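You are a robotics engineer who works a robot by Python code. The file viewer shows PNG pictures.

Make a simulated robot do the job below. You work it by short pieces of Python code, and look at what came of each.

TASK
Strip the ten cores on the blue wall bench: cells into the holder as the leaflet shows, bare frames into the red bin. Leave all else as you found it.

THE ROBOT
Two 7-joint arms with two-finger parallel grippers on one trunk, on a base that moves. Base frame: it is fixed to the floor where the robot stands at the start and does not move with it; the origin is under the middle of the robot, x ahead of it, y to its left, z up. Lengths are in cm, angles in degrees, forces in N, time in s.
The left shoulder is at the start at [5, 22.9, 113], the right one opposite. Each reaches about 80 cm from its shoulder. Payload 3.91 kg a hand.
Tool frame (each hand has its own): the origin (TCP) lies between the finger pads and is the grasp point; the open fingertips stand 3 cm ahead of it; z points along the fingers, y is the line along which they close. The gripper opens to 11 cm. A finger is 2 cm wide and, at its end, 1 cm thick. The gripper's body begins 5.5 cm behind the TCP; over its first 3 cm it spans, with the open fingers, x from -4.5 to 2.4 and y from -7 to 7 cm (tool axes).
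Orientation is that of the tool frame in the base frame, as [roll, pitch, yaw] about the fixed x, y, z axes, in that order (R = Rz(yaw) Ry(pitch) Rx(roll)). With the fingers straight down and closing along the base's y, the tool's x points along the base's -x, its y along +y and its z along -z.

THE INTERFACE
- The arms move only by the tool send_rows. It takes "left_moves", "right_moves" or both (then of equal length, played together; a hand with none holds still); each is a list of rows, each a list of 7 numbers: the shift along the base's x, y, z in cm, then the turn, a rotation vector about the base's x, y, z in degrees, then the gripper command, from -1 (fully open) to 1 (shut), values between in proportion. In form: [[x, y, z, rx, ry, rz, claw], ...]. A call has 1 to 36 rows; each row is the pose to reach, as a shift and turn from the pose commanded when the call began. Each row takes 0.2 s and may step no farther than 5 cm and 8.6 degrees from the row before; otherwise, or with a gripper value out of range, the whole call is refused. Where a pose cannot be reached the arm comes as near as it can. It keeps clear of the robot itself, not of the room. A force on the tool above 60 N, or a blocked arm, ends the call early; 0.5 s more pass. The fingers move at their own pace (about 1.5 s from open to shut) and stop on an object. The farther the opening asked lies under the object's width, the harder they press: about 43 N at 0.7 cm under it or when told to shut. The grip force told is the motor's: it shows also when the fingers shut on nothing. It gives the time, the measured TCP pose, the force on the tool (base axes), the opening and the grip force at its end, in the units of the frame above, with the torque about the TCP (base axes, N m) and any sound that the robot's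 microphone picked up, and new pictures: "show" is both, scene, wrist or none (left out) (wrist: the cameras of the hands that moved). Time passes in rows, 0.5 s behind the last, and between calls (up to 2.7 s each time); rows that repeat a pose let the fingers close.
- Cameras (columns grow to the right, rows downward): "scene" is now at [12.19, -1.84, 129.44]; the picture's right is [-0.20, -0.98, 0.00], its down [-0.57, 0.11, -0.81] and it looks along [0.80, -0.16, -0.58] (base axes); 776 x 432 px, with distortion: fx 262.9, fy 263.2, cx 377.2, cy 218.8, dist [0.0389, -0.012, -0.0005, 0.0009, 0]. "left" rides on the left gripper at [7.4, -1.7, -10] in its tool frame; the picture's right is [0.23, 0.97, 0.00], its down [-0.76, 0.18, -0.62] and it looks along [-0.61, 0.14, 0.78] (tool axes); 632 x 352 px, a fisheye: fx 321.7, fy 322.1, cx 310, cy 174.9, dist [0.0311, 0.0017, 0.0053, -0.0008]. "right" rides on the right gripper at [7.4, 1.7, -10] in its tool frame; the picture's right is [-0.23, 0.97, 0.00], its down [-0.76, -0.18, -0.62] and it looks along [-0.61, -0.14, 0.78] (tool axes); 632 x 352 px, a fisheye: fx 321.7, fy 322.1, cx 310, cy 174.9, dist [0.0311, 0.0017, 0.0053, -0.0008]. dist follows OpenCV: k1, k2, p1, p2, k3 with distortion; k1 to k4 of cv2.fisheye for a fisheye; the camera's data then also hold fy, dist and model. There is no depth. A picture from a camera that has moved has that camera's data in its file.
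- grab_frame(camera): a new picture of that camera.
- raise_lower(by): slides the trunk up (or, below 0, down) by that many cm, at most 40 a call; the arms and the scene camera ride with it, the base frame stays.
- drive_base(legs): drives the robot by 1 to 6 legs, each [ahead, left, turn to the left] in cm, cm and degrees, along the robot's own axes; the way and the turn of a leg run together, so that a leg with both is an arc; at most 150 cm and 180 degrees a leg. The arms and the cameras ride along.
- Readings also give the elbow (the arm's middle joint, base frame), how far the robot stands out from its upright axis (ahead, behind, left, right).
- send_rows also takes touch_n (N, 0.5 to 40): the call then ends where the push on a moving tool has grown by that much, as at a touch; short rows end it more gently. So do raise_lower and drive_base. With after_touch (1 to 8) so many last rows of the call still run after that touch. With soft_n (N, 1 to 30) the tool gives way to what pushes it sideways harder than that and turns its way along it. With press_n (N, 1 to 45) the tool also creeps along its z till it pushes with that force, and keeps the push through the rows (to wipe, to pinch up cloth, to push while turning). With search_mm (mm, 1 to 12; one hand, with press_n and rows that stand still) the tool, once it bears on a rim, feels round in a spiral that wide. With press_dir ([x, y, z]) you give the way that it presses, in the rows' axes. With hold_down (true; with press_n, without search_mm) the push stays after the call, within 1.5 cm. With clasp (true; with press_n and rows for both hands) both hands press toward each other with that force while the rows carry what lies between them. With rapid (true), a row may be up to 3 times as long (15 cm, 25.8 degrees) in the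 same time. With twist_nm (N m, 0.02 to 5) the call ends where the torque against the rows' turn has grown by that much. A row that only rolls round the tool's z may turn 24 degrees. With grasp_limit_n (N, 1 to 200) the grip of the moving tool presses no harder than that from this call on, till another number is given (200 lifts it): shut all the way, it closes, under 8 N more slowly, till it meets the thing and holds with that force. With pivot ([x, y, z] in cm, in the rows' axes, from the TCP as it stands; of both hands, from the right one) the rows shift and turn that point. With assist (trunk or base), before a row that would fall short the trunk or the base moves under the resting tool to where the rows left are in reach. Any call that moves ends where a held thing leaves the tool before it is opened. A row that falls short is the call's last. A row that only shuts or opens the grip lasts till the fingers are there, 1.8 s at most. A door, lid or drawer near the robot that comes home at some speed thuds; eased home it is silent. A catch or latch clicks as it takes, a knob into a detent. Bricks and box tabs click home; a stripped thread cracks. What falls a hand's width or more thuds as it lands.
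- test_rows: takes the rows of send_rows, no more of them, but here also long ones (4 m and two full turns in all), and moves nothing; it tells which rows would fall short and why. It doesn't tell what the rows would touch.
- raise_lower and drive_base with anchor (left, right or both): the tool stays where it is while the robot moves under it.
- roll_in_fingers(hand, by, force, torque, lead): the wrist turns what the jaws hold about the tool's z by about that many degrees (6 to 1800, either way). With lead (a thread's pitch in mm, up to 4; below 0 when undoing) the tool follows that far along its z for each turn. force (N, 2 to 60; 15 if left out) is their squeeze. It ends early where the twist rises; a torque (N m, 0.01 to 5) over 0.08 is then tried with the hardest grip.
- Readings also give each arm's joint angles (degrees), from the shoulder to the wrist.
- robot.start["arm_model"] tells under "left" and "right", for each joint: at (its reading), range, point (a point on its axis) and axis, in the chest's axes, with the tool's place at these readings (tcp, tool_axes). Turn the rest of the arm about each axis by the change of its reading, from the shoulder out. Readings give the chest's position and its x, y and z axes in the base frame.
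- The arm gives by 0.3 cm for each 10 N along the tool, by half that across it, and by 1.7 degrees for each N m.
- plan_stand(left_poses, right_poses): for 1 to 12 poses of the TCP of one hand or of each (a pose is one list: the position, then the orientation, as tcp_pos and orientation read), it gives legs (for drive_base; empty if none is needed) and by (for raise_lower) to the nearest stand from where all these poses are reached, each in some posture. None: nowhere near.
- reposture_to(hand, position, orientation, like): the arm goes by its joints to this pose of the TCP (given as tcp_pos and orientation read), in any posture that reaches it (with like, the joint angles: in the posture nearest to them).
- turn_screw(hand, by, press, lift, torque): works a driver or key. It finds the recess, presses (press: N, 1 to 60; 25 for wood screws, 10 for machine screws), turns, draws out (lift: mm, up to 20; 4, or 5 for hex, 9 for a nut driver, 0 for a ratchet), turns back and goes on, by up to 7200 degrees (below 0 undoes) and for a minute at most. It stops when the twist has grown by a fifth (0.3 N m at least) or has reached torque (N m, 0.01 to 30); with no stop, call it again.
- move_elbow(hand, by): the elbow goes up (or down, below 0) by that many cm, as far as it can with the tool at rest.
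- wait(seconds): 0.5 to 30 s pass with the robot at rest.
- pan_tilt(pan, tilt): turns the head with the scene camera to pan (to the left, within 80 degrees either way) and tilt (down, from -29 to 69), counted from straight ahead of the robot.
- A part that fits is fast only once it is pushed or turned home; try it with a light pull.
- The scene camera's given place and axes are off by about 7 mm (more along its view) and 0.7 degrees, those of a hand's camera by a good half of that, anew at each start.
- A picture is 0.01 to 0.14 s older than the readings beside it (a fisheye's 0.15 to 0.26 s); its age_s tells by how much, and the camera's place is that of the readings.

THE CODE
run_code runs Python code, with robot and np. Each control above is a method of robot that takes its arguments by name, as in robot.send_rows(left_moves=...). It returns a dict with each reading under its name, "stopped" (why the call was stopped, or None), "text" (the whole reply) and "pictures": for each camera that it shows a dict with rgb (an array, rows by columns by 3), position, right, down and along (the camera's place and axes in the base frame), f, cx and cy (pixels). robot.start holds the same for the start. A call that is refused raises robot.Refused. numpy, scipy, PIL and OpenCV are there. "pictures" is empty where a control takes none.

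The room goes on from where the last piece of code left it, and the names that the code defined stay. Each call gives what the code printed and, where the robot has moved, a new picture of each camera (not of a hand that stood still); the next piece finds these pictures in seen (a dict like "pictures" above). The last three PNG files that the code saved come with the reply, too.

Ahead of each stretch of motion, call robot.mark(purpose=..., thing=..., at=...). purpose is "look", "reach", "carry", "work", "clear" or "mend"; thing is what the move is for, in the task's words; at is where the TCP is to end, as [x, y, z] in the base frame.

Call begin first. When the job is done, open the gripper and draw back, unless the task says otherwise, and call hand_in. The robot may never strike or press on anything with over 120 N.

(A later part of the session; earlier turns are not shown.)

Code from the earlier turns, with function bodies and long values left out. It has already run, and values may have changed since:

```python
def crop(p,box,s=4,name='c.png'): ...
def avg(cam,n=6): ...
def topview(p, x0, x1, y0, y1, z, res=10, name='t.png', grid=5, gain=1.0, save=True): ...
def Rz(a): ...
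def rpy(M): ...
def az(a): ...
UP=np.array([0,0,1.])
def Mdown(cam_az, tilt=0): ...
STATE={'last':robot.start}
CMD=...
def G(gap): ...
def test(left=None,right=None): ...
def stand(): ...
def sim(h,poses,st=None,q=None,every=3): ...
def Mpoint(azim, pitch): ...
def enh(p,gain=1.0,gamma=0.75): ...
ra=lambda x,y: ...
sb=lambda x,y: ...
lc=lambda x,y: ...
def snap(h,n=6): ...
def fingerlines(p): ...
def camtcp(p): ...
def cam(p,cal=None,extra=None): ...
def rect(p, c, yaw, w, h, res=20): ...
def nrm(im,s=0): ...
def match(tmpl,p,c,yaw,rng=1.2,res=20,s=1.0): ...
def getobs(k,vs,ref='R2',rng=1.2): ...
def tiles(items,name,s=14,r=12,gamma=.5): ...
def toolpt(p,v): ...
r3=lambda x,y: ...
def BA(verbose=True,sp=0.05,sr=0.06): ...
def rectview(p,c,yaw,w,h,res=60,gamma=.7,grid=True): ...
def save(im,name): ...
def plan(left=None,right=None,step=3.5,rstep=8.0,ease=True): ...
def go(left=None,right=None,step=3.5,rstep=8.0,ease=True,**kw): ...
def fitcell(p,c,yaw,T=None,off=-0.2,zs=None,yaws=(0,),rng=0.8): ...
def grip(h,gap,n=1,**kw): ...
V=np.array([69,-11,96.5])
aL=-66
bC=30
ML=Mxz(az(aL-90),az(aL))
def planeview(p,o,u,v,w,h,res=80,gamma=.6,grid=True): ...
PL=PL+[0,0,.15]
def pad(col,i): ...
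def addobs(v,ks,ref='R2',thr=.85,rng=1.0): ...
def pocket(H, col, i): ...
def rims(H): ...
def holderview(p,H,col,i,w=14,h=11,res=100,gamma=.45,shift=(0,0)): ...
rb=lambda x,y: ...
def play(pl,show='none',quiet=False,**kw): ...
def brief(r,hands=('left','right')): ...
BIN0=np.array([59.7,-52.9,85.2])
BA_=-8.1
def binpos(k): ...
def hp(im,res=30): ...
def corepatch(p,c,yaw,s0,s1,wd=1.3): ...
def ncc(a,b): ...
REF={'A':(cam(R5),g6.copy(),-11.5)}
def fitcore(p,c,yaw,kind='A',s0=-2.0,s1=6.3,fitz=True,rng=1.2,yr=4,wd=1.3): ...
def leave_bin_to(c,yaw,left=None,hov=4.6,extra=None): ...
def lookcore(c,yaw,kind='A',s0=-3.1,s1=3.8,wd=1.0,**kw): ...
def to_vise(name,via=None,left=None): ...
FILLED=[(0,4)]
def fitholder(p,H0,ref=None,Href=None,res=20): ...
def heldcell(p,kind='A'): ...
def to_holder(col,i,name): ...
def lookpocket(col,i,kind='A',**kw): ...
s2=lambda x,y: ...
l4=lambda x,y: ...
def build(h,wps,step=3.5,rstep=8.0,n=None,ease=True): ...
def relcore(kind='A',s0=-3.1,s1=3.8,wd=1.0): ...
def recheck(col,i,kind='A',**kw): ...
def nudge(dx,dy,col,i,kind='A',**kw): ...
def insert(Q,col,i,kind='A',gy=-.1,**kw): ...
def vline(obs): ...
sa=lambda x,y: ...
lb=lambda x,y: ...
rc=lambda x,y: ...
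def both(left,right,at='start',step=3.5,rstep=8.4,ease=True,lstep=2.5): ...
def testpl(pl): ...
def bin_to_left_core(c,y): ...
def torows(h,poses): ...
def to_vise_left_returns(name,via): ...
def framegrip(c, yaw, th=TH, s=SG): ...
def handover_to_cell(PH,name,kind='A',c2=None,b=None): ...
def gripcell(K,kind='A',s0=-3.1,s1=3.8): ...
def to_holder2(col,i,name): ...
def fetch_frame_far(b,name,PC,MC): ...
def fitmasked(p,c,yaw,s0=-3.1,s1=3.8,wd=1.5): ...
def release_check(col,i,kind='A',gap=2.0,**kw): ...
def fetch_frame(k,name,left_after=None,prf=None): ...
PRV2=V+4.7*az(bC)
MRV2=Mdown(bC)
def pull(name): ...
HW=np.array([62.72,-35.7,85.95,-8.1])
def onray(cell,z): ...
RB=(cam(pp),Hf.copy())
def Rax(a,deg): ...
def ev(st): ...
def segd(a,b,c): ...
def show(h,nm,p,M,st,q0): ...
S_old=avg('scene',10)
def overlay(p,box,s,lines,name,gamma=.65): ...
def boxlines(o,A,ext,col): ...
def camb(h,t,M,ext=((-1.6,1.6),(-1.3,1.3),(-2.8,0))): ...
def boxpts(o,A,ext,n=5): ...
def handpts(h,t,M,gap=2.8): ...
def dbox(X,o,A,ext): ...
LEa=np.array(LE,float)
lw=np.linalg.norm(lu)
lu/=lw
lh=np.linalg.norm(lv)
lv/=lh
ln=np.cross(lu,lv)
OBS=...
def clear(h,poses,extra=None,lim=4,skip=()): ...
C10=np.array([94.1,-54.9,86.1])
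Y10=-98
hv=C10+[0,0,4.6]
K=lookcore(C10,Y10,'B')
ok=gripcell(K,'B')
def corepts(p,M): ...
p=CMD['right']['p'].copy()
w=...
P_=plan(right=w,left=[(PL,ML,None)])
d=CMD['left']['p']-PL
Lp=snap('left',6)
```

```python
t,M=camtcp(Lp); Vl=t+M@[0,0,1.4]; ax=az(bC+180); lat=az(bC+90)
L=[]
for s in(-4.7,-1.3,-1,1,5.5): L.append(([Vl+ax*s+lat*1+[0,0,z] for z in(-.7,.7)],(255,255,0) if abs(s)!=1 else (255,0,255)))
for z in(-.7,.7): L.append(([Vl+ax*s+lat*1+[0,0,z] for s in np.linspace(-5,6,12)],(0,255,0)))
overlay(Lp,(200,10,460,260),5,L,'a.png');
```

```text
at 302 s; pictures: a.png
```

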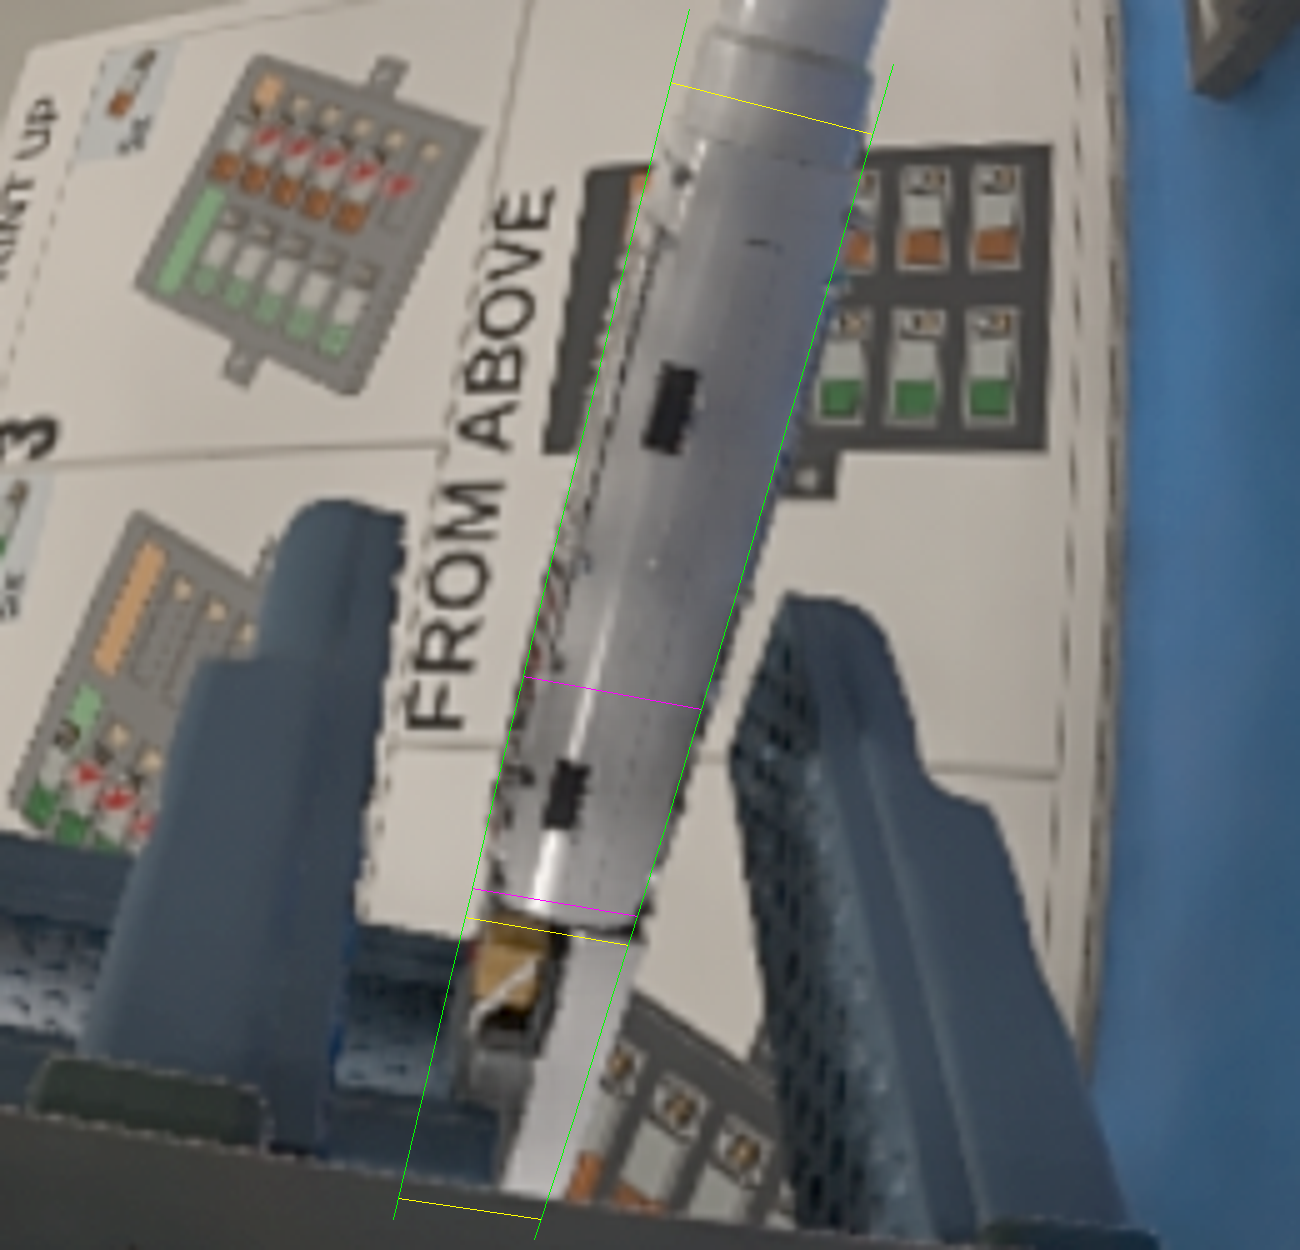

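```python
PC=CMD['right']['p'].copy(); MC=CMD['right']['M'].copy()
r=pull('ninth cell')
def to_holder3(col,i,name):
    ph=pocket(HW,col,i)-az(HW[3]-90)*.28; ph[2]=90.4
    robot.mark(purpose='carry',thing=name+' into the holder',at=[ph[0],ph[1],89.1])
    pr=CMD['right']['p'].copy()
    w=[(pr+az(-62)*8+[0,0,.3],Mdown(bC+6),None),(ph+[2.5,3,5],Mdown(HW[3]+90-6),None),(ph+[0,0,1.2],Mdown(HW[3]+90),None),(ph,None,None)]
    P_=plan(right=w,rstep=8.4); t=robot.test_rows(right_moves=torows('right',P_['right']))['text']; print(t); assert 'every row is in reach' in t
    return play(P_)
r=to_holder3(1,1,'ninth cell')
Q=lookpocket(1,1,'B',ref=RB[0],Href=RB[1])
```

```text
t302.9 left [75.69, -15.81, 96.6] [-90.2, -0.2, -147.7] F [0.6, -1.0, 0.0] gap 1.41 gf 43.0 q [13, 8, -57, 105, -146, 16, -107] el [47, 23, 91]
t305.2 right [80.34, -14.09, 102.22] [-179.8, -0.2, 38.2] F [0.7, 0.9, -0.2] gap 1.56 gf 21.4 q [75, 43, -71, 115, -97, 102, 39] el [72, -42, 115]
  >> heard: pop
every row is in reach
t308.6 right [64.83, -43.12, 90.48] [179.9, -0.1, 81.7] F [-0.7, -0.4, -1.2] gap 1.56 gf 21.5 q [52, 110, -88, 133, -106, 57, -46] el [43, -56, 126]
holder [ 62.43 -35.93  86.05  -8.21] score 0.96 pocket in tool [-0.33 -0.29  4.4 ] dyaw -0.03 cell [-0.27 -0.11  3.15] 0.9 cmd [ 64.76 -43.11  90.42]
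at 309 s; pictures: scene, right, left, a.png
```

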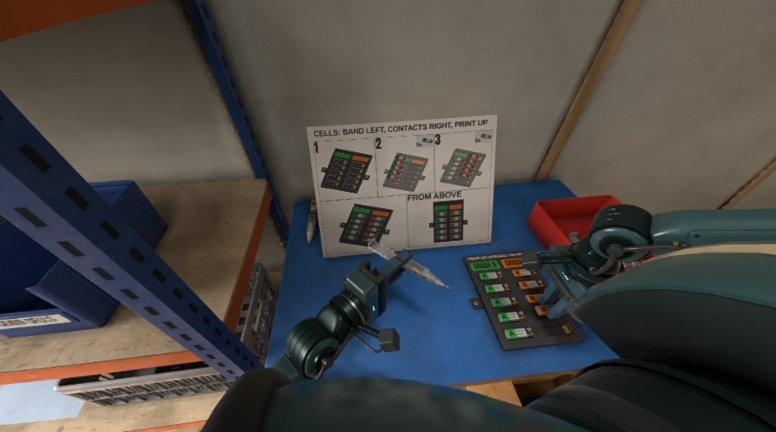

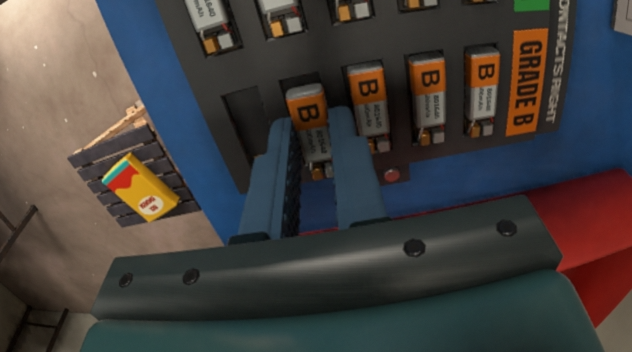

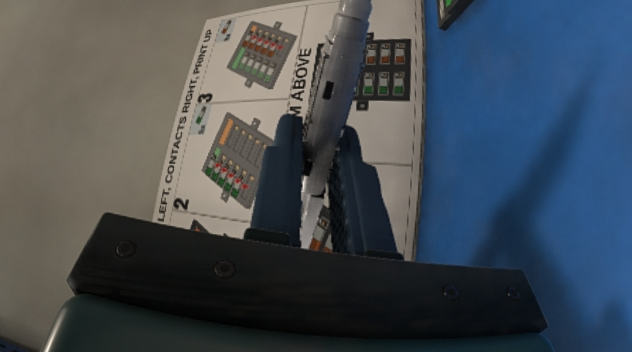

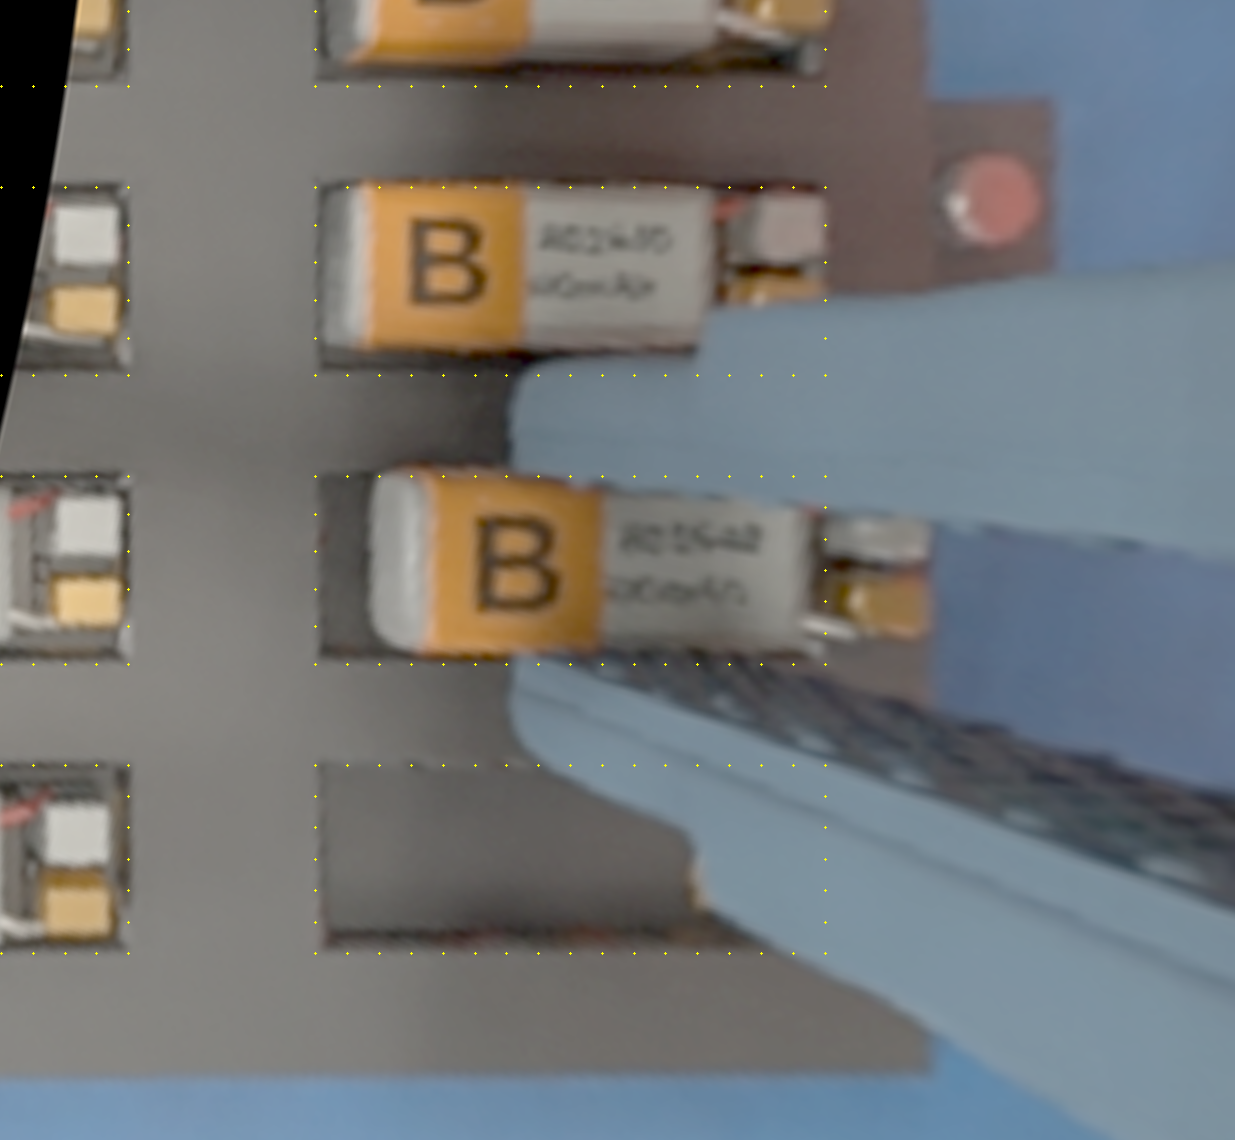

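```python
Q['cell']=onray(Q['cell'],2.8); Q['cell'][0]-=.03
rel=insert(Q,1,1,'B',gy=-.04,ref=RB[0],Href=RB[1])
```

```text
shift [-0.25 -0.04 -1.3 ] goal [-0.25 -0.04  3.1 ]
STOP: stopped in row 7 (right hand): the force on the tool changed by as much as was asked; the commanded pose now l
t310.5 right [64.64, -43.28, 89.57] [179.8, -0.2, 81.8] F [0.6, 1.4, -0.4] gap 1.56 gf 21.2 q [52, 109, -89, 132, -107, 55, -45] el [44, -56, 126]
pocket in tool [-0.23  0.02  3.45] score 0.93 cell (array([-0.26, -0.1 ,  3.12]), np.float64(0.9251878261566162))
at 310 s; pictures: scene, right, a.png
```

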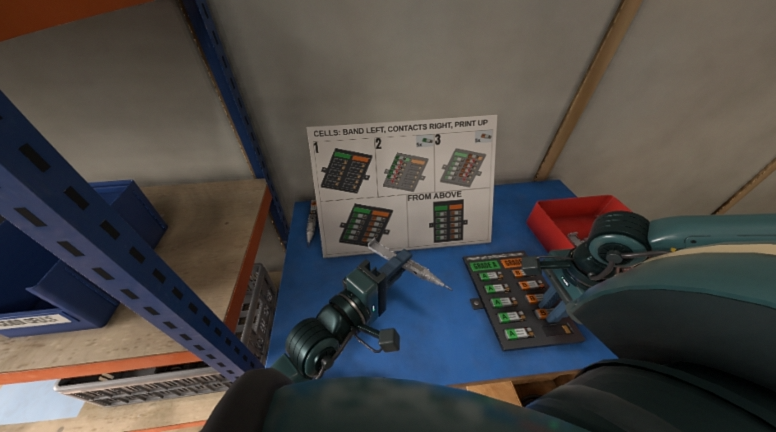

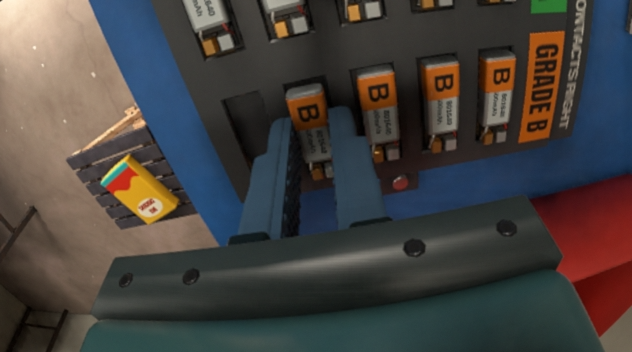

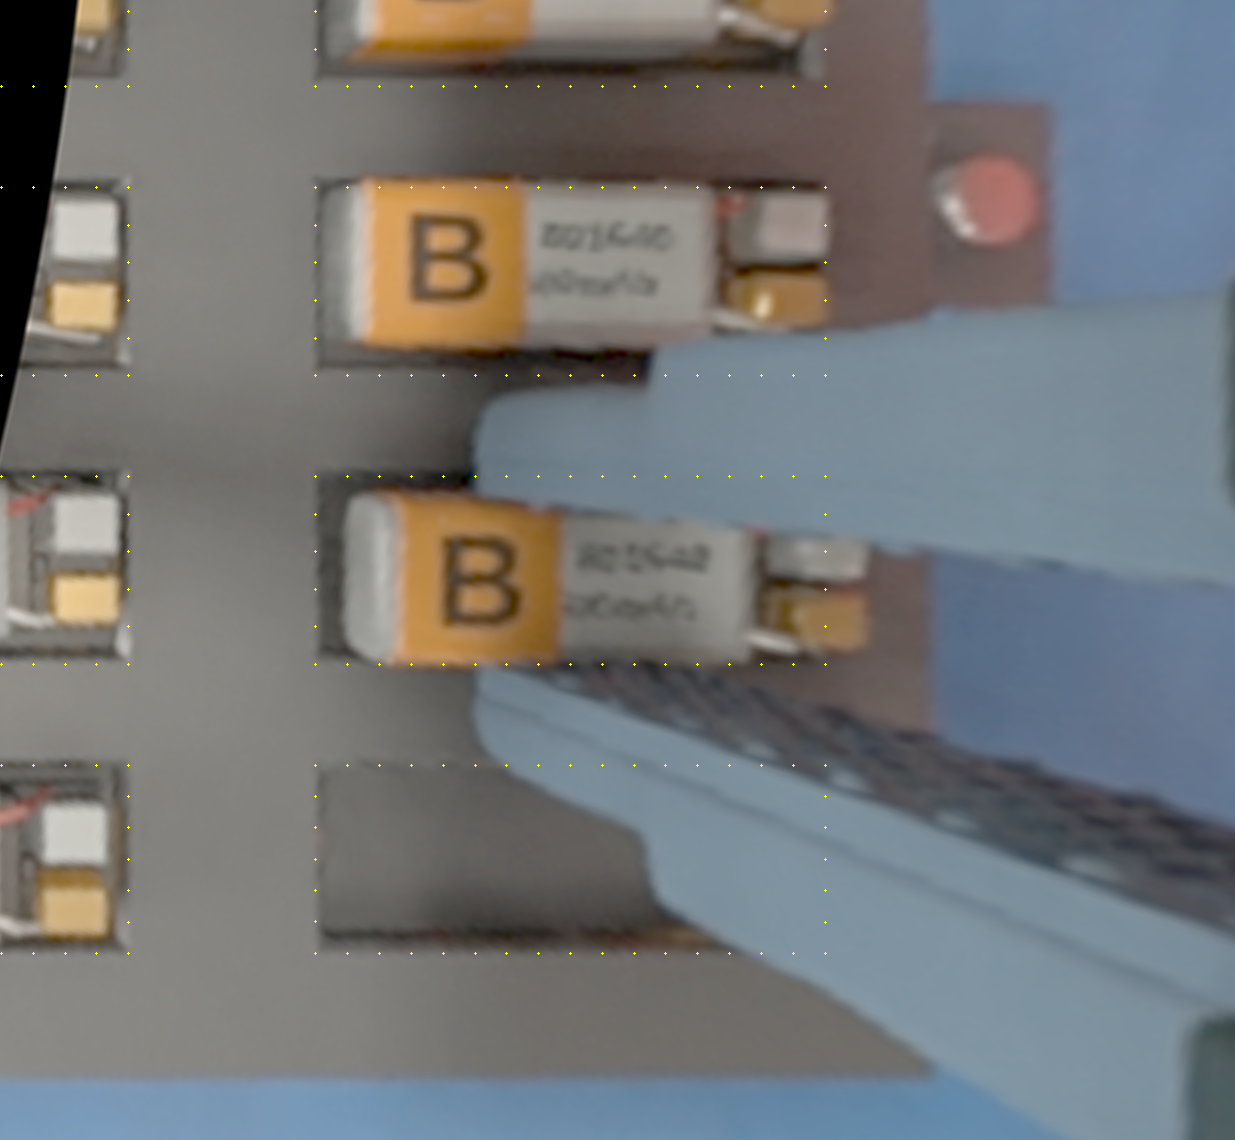

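```python
robot.mark(purpose='carry',thing='orange cell into its pocket',at=(CMD['right']['p']+[.12,0,-.35]).tolist())
rel=nudge(.05,.13,1,1,'B',ref=RB[0],Href=RB[1])
```

```text
STOP: stopped in row 6 (right hand): the force on the tool changed by as much as was asked; the commanded pose now l
t312.2 right [64.52, -43.1, 89.3] [179.9, -0.1, 81.7] F [0.0, 0.9, 0.7] gap 1.56 gf 20.9 q [51, 108, -90, 132, -108, 55, -44] el [44, -56, 126]
pocket in tool [-0.32  0.01  3.17] score 0.92 cell (array([-0.27, -0.1 ,  3.15]), np.float64(0.9223406314849854))
at 312 s; pictures: scene, a.png
```

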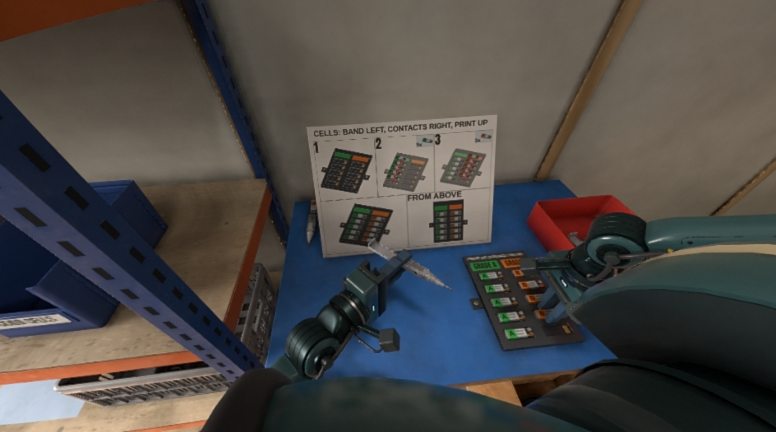

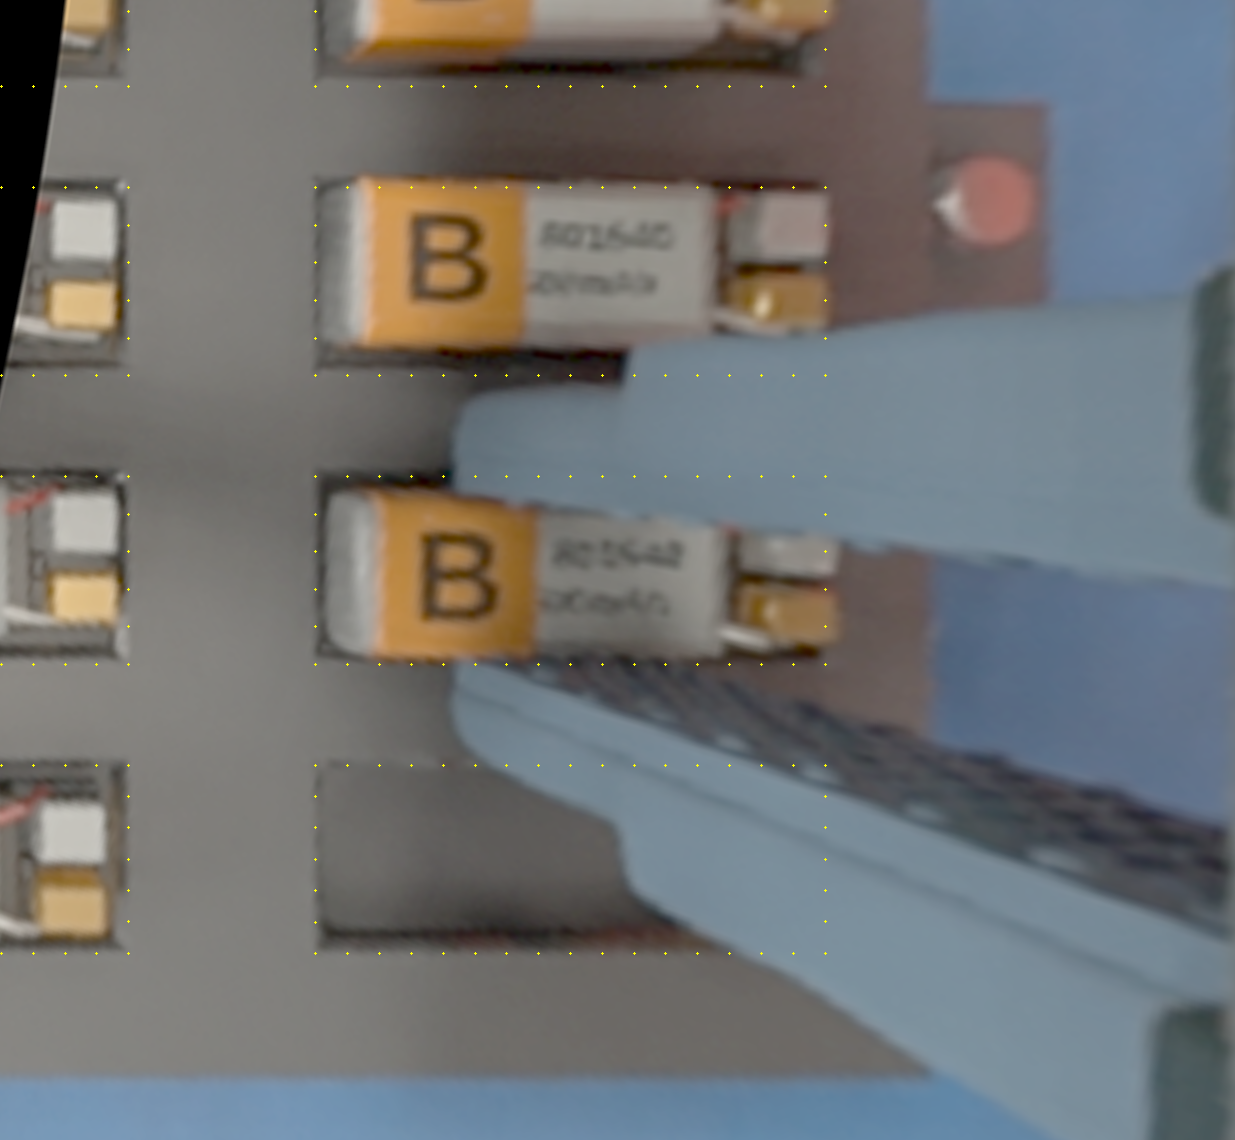

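```python
pp,Hf=release_check(1,1,'B',gap=1.95,ref=RB[0],Href=RB[1])
S3=avg('scene',12); S3['hand']='scene'
save(np.hstack([topview(cam(enh(s,1,.6)),85,118,-9,9,85.7,res=35,grid=2,save=False) for s in(S3,S_old)]),'b.png')
```

```text
gap 1.96 312.7
at 313 s; pictures: scene, right, a.png, b.png
```

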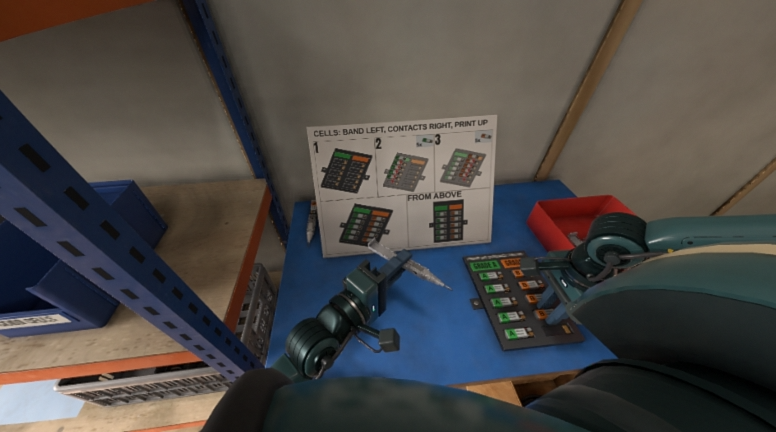

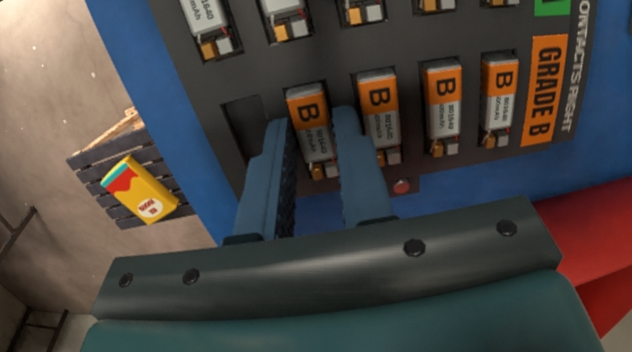

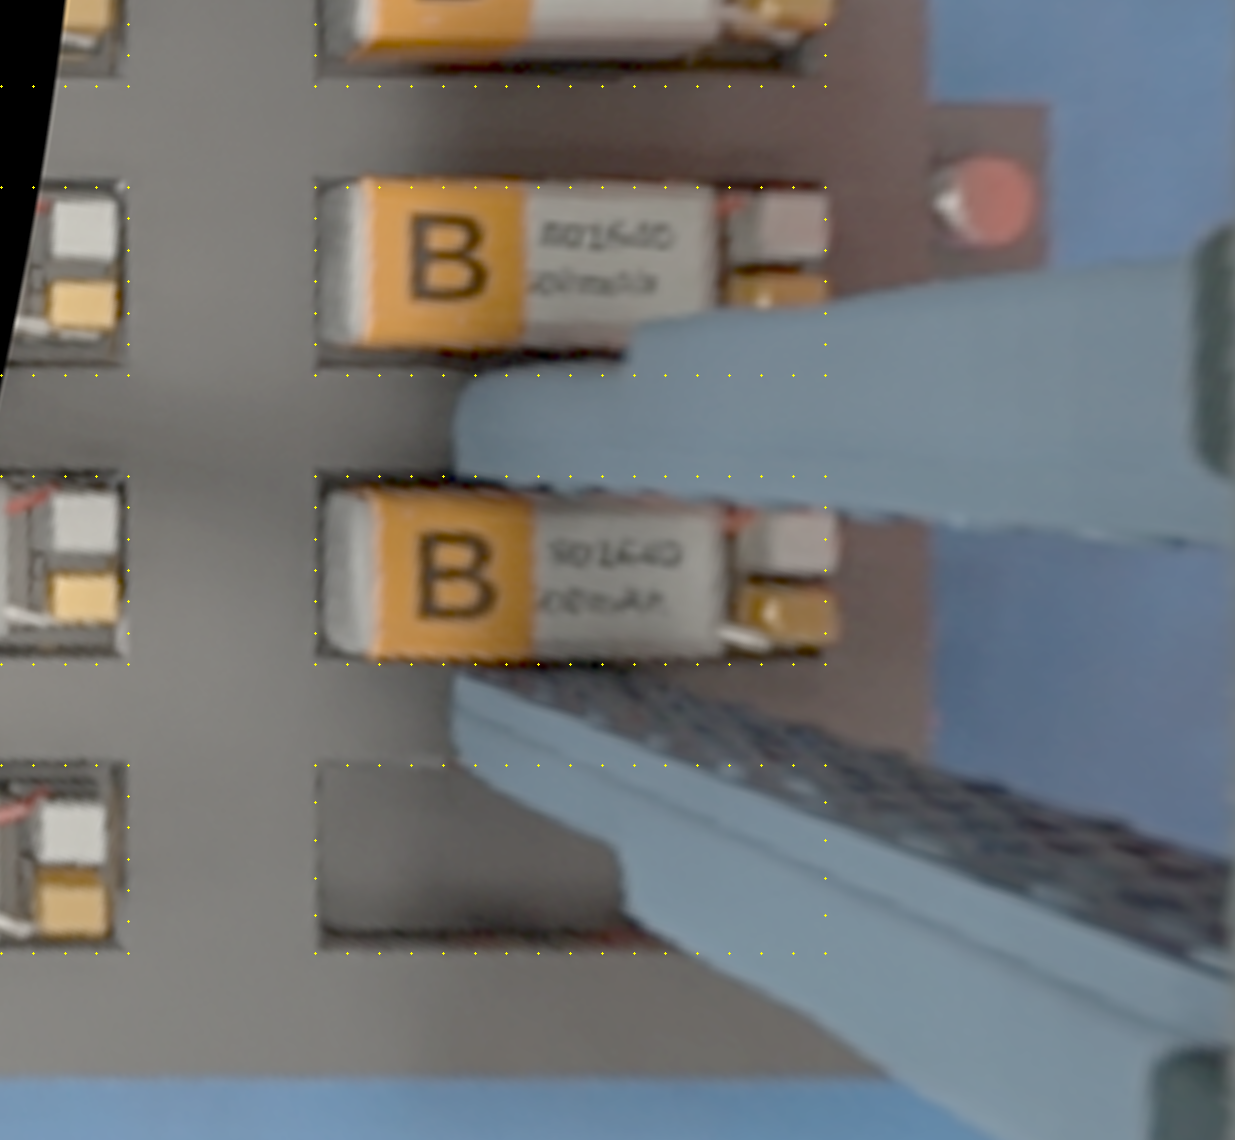

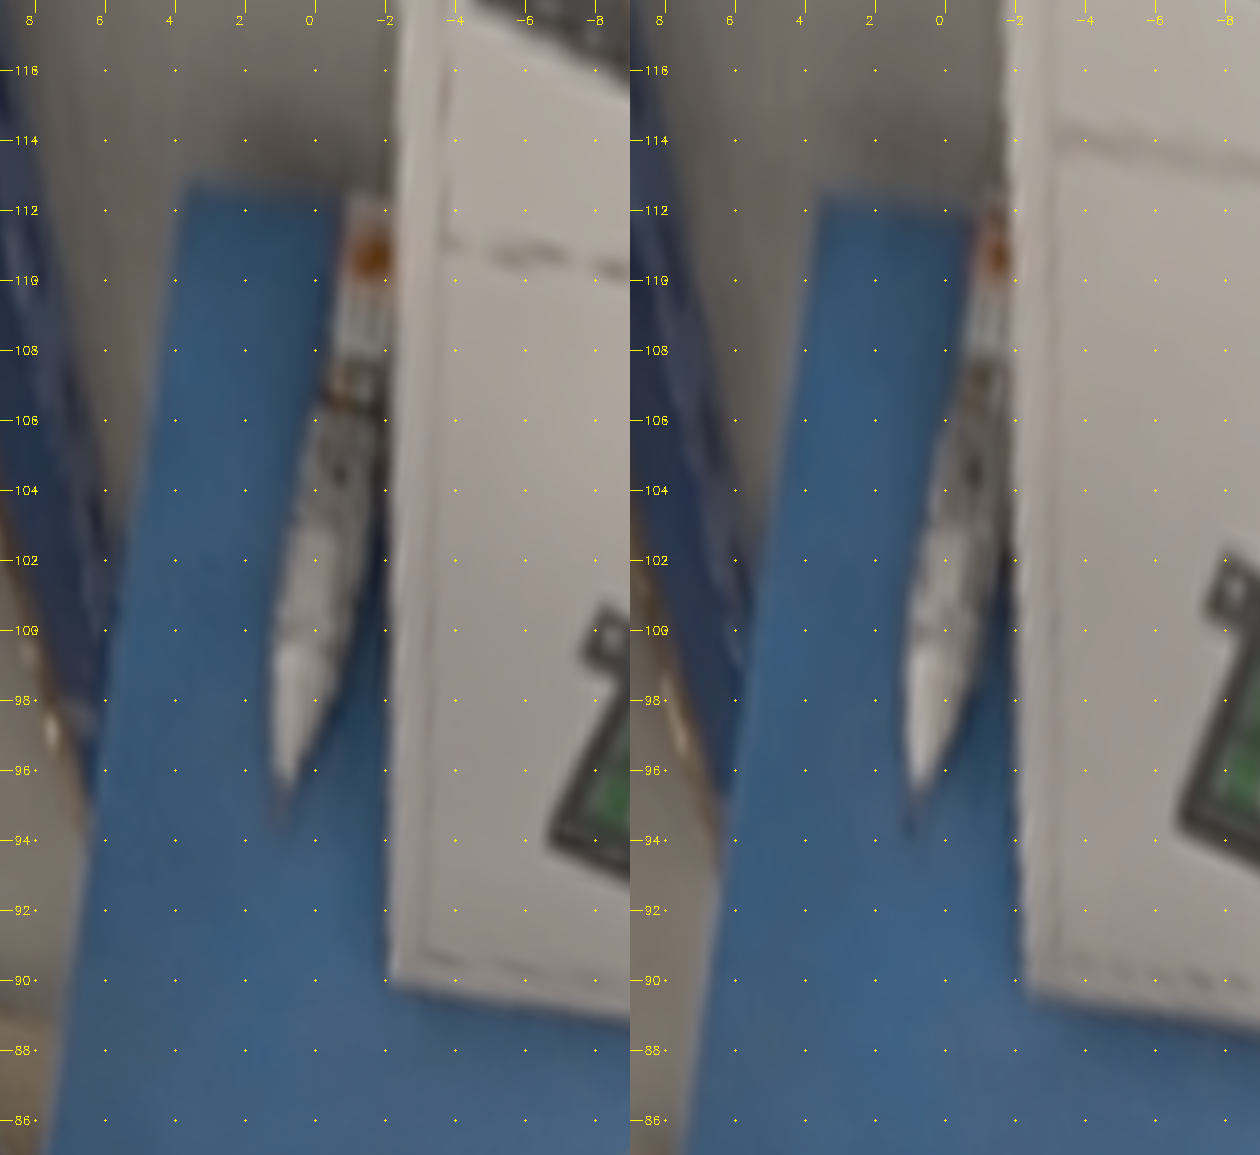

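```python
FILLED.append((1,1)); RB=(cam(pp),Hf.copy())
C1=np.array([109,-1.35,86.1]); Y1=171
OBS['leaflet']=(LEa[0],[lu,lv,ln],((0,lw+.3),(0,lh),(-.3,.4))); OBS['foot']=(LEa[0],[lu,az(-8),UP],((0,lw+.3),(0,15),(0,.4)))
print(ln)
def fg(c,yaw,th,s,roll=0,dy=0):
    P_,M_=framegrip(c,yaw,th,s); tip=P_+3*M_[:,2]; R_=Rz(dy)@Rax(az(yaw),roll); return tip+R_@(P_-tip),R_@M_
for th in(45,50,55):
  for s in(8.5,9.2):
    for roll,dy in((0,0),(4,-4)):
        P_,M_=fg(C1,Y1,th,s,roll,dy); print(th,s,roll,dy,np.round(P_-16*M_[:,2]),end=' '); clear('right',[(P_+[0,0,.2],M_,G(2.8))],lim=2.5)
```

```text
[ 0.87 -0.12 -0.47]
45 8.5 0 0 [87.  2. 99.] {'cam-leaflet': (0.9, 0), 'body-leaflet': (-0.3, 0), 'motor-leaflet': (1.1, 0), 'fing-leaflet': (0.5, 0), 'fing-foot': (1.1, 0), 'fing-bench': (0.1, 0)} rows 1
45 8.5 4 -4 [88.  4. 99.] {'cam-leaflet': (1.9, 0), 'body-leaflet': (-0.3, 0), 'motor-leaflet': (2.0, 0), 'fing-leaflet': (1.4, 0), 'fing-foot': (1.2, 0), 'fing-bench': (-0.0, 0)} rows 1
45 9.2 0 0 [87.  2. 99.] {'cam-leaflet': (1.4, 0), 'body-leaflet': (-0.3, 0), 'motor-leaflet': (1.3, 0), 'fing-leaflet': (0.5, 0), 'fing-foot': (1.1, 0), 'fing-bench': (0.1, 0)} rows 1
45 9.2 4 -4 [87.  4. 99.] {'cam-leaflet': (2.3, 0), 'body-leaflet': (-0.2, 0), 'motor-leaflet': (2.1, 0), 'fing-leaflet': (1.4, 0), 'fing-foot': (1.2, 0), 'fing-bench': (-0.0, 0)} rows 1
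50 8.5 0 0 [86.  2. 98.] {'cam-leaflet': (1.8, 0), 'body-leaflet': (-0.3, 0), 'motor-leaflet': (1.2, 0), 'fing-leaflet': (0.5, 0), 'fing-foot': (1.0, 0), 'fing-bench': (0.1, 0)} rows 1
50 8.5 4 -4 [87.  4. 98.] {'body-leaflet': (-0.3, 0), 'motor-leaflet': (2.0, 0), 'fing-leaflet': (1.4, 0), 'fing-foot': (1.1, 0), 'fing-bench': (-0.1, 0)} rows 1
50 9.2 0 0 [86.  2. 98.] {'cam-leaflet': (2.4, 0), 'body-leaflet': (-0.3, 0), 'motor-leaflet': (1.3, 0), 'fing-leaflet': (0.5, 0), 'fing-foot': (1.0, 0), 'fing-bench': (0.1, 0)} rows 1
50 9.2 4 -4 [86.  4. 98.] {'body-leaflet': (0.2, 0), 'motor-leaflet': (2.1, 0), 'fing-leaflet': (1.4, 0), 'fing-foot': (1.2, 0), 'fing-bench': (-0.1, 0)} rows 1
55 8.5 0 0 [85.  2. 96.] {'body-leaflet': (-0.3, 0), 'motor-leaflet': (1.2, 0), 'motor-foot': (2.0, 0), 'motor-bench': (2.0, 0), 'fing-leaflet': (0.5, 0), 'fing-foot': (0.9, 0), 'fing-bench': (0.0, 0)} rows 1
55 8.5 4 -4 [86.  4. 96.] {'body-leaflet': (-0.1, 0), 'motor-leaflet': (2.0, 0), 'motor-bench': (1.9, 0), 'fing-leaflet': (1.4, 0), 'fing-foot': (1.1, 0), 'fing-bench': (-0.1, 0)} rows 1
55 9.2 0 0 [85.  3. 96.] {'body-leaflet': (0.0, 0), 'motor-leaflet': (1.3, 0), 'motor-foot': (2.0, 0), 'motor-bench': (2.0, 0), 'fing-leaflet': (0.6, 0), 'fing-foot': (0.9, 0), 'fing-bench': (0.0, 0)} rows 1
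55 9.2 4 -4 [85.  4. 96.] {'body-leaflet': (0.5, 0), 'motor-leaflet': (2.1, 0), 'motor-bench': (1.9, 0), 'fing-leaflet': (1.4, 0), 'fing-foot': (1.1, 0), 'fing-bench': (-0.1, 0)} rows 1
at 313 s; pictures: none, as the robot has not moved
```

```python
for th in(55,58):
  for s in(9.0,9.4):
    for roll,dy in((0,-6),(3,-6),(4,-8),(7,-6)):
        P_,M_=fg(C1,Y1,th,s,roll,dy); print(th,s,roll,dy,end=' '); clear('right',[(P_+[0,0,.2],M_,G(2.8))],lim=1.95,skip=('bench',))
Lq=snap('left',8); crop(enh(Lq),(220,0,440,200),6,'a.png')
c9=V+az(bC+180)*3
save(np.vstack([rectview(S3,c9,bC+180,20,5,60)]),'b.png')
r0=REF['B'][0]; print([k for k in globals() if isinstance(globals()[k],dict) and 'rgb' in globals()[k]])
```

```text
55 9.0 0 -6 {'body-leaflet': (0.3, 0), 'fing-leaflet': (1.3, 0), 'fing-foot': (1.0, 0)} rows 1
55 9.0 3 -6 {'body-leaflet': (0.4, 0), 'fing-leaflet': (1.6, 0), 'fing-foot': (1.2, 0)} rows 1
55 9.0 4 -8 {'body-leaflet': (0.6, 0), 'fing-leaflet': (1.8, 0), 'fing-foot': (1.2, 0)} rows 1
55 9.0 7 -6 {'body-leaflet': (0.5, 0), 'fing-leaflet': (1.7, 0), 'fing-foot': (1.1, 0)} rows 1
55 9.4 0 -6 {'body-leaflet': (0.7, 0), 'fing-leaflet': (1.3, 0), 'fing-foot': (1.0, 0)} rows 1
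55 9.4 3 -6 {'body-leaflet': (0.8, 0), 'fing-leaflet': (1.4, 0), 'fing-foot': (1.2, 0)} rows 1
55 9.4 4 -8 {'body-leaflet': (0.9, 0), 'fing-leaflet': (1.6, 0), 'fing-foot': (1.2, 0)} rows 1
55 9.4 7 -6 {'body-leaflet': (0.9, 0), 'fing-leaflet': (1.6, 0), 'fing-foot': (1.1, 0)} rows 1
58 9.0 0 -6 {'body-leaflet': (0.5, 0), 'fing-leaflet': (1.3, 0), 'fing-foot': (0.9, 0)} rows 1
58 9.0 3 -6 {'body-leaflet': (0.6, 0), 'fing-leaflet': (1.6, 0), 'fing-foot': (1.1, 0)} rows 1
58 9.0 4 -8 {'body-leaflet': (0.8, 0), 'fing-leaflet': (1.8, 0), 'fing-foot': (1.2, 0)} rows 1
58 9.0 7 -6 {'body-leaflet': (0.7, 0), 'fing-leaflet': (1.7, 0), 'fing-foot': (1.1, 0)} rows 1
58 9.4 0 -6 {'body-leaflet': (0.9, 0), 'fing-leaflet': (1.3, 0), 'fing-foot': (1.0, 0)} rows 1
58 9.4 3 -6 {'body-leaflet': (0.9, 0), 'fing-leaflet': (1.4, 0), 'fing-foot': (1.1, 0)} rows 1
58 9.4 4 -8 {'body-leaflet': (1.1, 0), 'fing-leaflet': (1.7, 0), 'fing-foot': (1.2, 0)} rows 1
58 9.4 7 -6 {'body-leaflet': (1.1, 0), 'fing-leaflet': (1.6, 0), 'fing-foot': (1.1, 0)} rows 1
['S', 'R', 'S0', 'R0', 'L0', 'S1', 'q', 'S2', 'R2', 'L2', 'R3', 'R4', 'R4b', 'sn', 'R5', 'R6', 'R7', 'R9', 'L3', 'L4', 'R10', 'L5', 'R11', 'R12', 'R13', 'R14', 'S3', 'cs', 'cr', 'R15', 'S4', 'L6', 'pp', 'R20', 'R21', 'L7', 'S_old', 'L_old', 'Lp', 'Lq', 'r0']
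at 313 s; pictures: a.png, b.png
```

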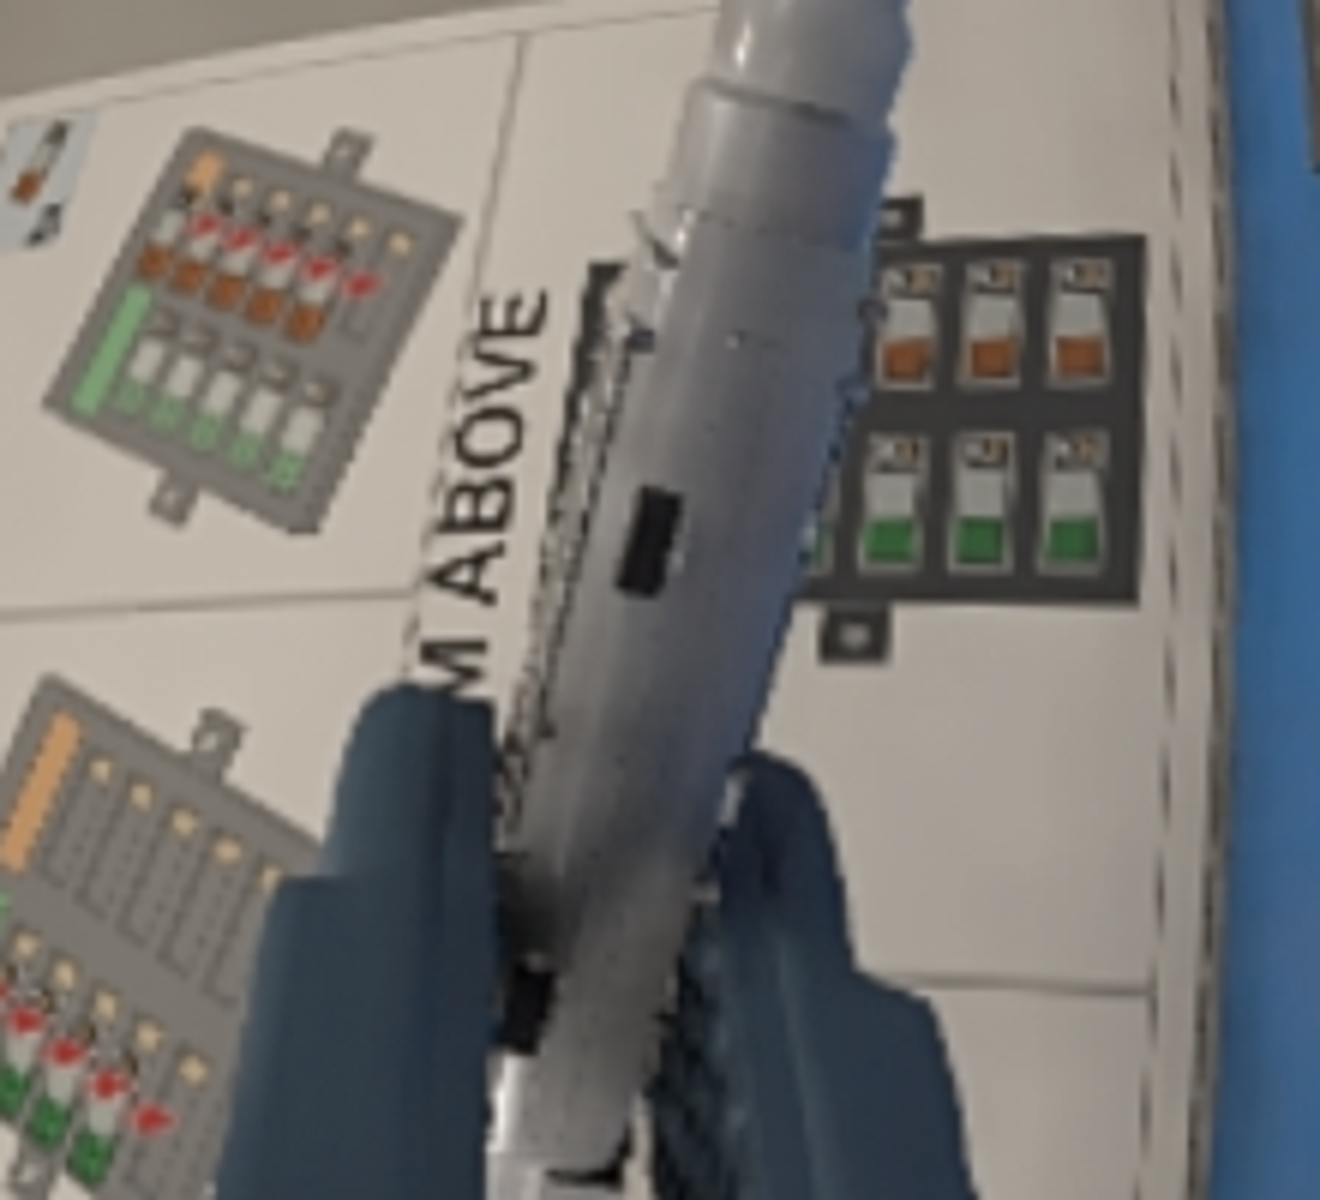

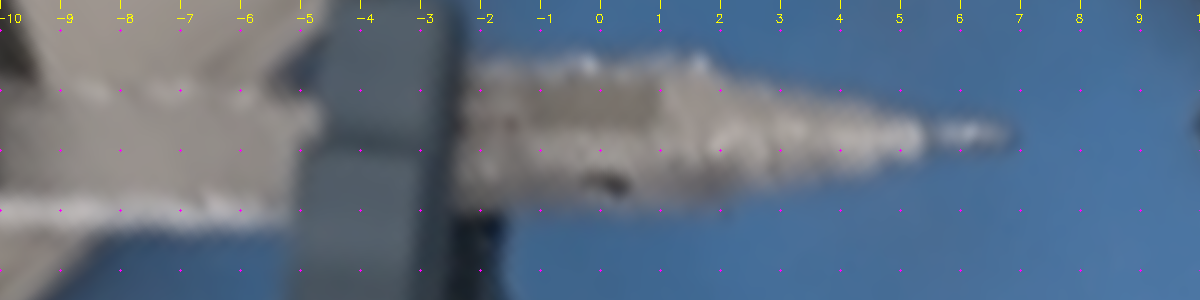

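```python
LPARK=PL+[-11,1,-1.3]
test(left=[(LPARK,None,None)]); show('left','park',LPARK,ML,stand(),np.array(STATE['last']['left_joint angles']))
def fetch_far2(b,name,PC,MC,left=None):
    p=CMD['right']['p'].copy(); P_=PC-[0,0,.65]; a=rpy(MC)[2]
    robot.mark(purpose='reach',thing='bare frame of the '+name,at=P_.tolist())
    w=[(p+[0,0,1.6],None,None),(p+[5,5,9],Mdown(70),G(3.3)),(P_+az(-62)*5+[0,0,4.5],Mdown(a+4),None),(P_+[0,0,2.8],MC,None),(P_,None,None)]
    pl=plan(right=w,ease=False); t=robot.test_rows(right_moves=torows('right',pl['right']))['text']; assert 'every row is in reach' in t,t
    play(pl,quiet=True)
    r=grip('right',0,1,grasp_limit_n=22)
    assert 1.8<r['right_finger_gap']<2.1
    robot.mark(purpose='carry',thing='bare frame into the red bin',at=b.tolist())
    grip('left',3.4,1,quiet=True)
    p=CMD['right']['p'].copy()
    w=[(p+az(aL)*4.5,None,None),(np.r_[b[:2],99]+[0,5,0],Mdown(BA_),None),(np.r_[b[:2],96],None,None),(b+[0,0,.9],None,None)]
    pl=plan(left,w,ease=False); clear('right',pl['right'],corepts2,lim=3); testpl(pl); play(pl,quiet=True)
    p=CMD['right']['p'].copy()
    return go(right=[(p-[0,0,2.2],None,None)],step=.45,ease=False,touch_n=3)
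def corepts2(p,M): return boxpts(p,M.T,((-14.8,2.5),(-1,1),(1.9,3.4)),8)
b=BIN0+az(BA_)*18.5+az(BA_-90)*7.9+[0,0,6]
r=fetch_far2(b,'ninth core',PC,MC,left=[(LPARK,None,None)])
```

```text
left hand would fall short: row 3, 4, 5, 6, 7 (row 3: the arm would meet the robot's body; short by 2.4 cm and 0.0 degrees; another posture of the arm reaches the last pose; with assist the robot looks for a place from which the rows are in reach)
park e0.0 [  -6   14  -59  118 -156   14 -112] el [37 25 91] wr [55  1 95] post 19.9
t317.1 right [80.11, -14.2, 99.05] [-180.0, 0.0, 38.0] F [-0.3, 0.1, -0.9] gap 1.93 gf 19.6 q [72, 44, -74, 115, -100, 98, 38] el [71, -43, 114]
{} rows 17
left hand would fall short: row 11, 12, 13, 14, 15, 16, 17 (row 11: the arm would meet the robot's body; short by 0.5 cm and 0.0 degrees; another posture of the arm reaches the last pose; with assist the robot looks for a place from which the rows are in reach)
!! off by left 4.35
!! off by right 15.74
!! off by right 15.58
t323.3 right [78.22, -49.36, 96.68] [179.8, 0.0, 2.5] F [-0.2, -0.3, -1.0] gap 1.93 gf 19.6 q [59, 95, -70, 106, -91, 78, 16] el [50, -57, 122]
at 323 s; pictures: scene, right, left
```

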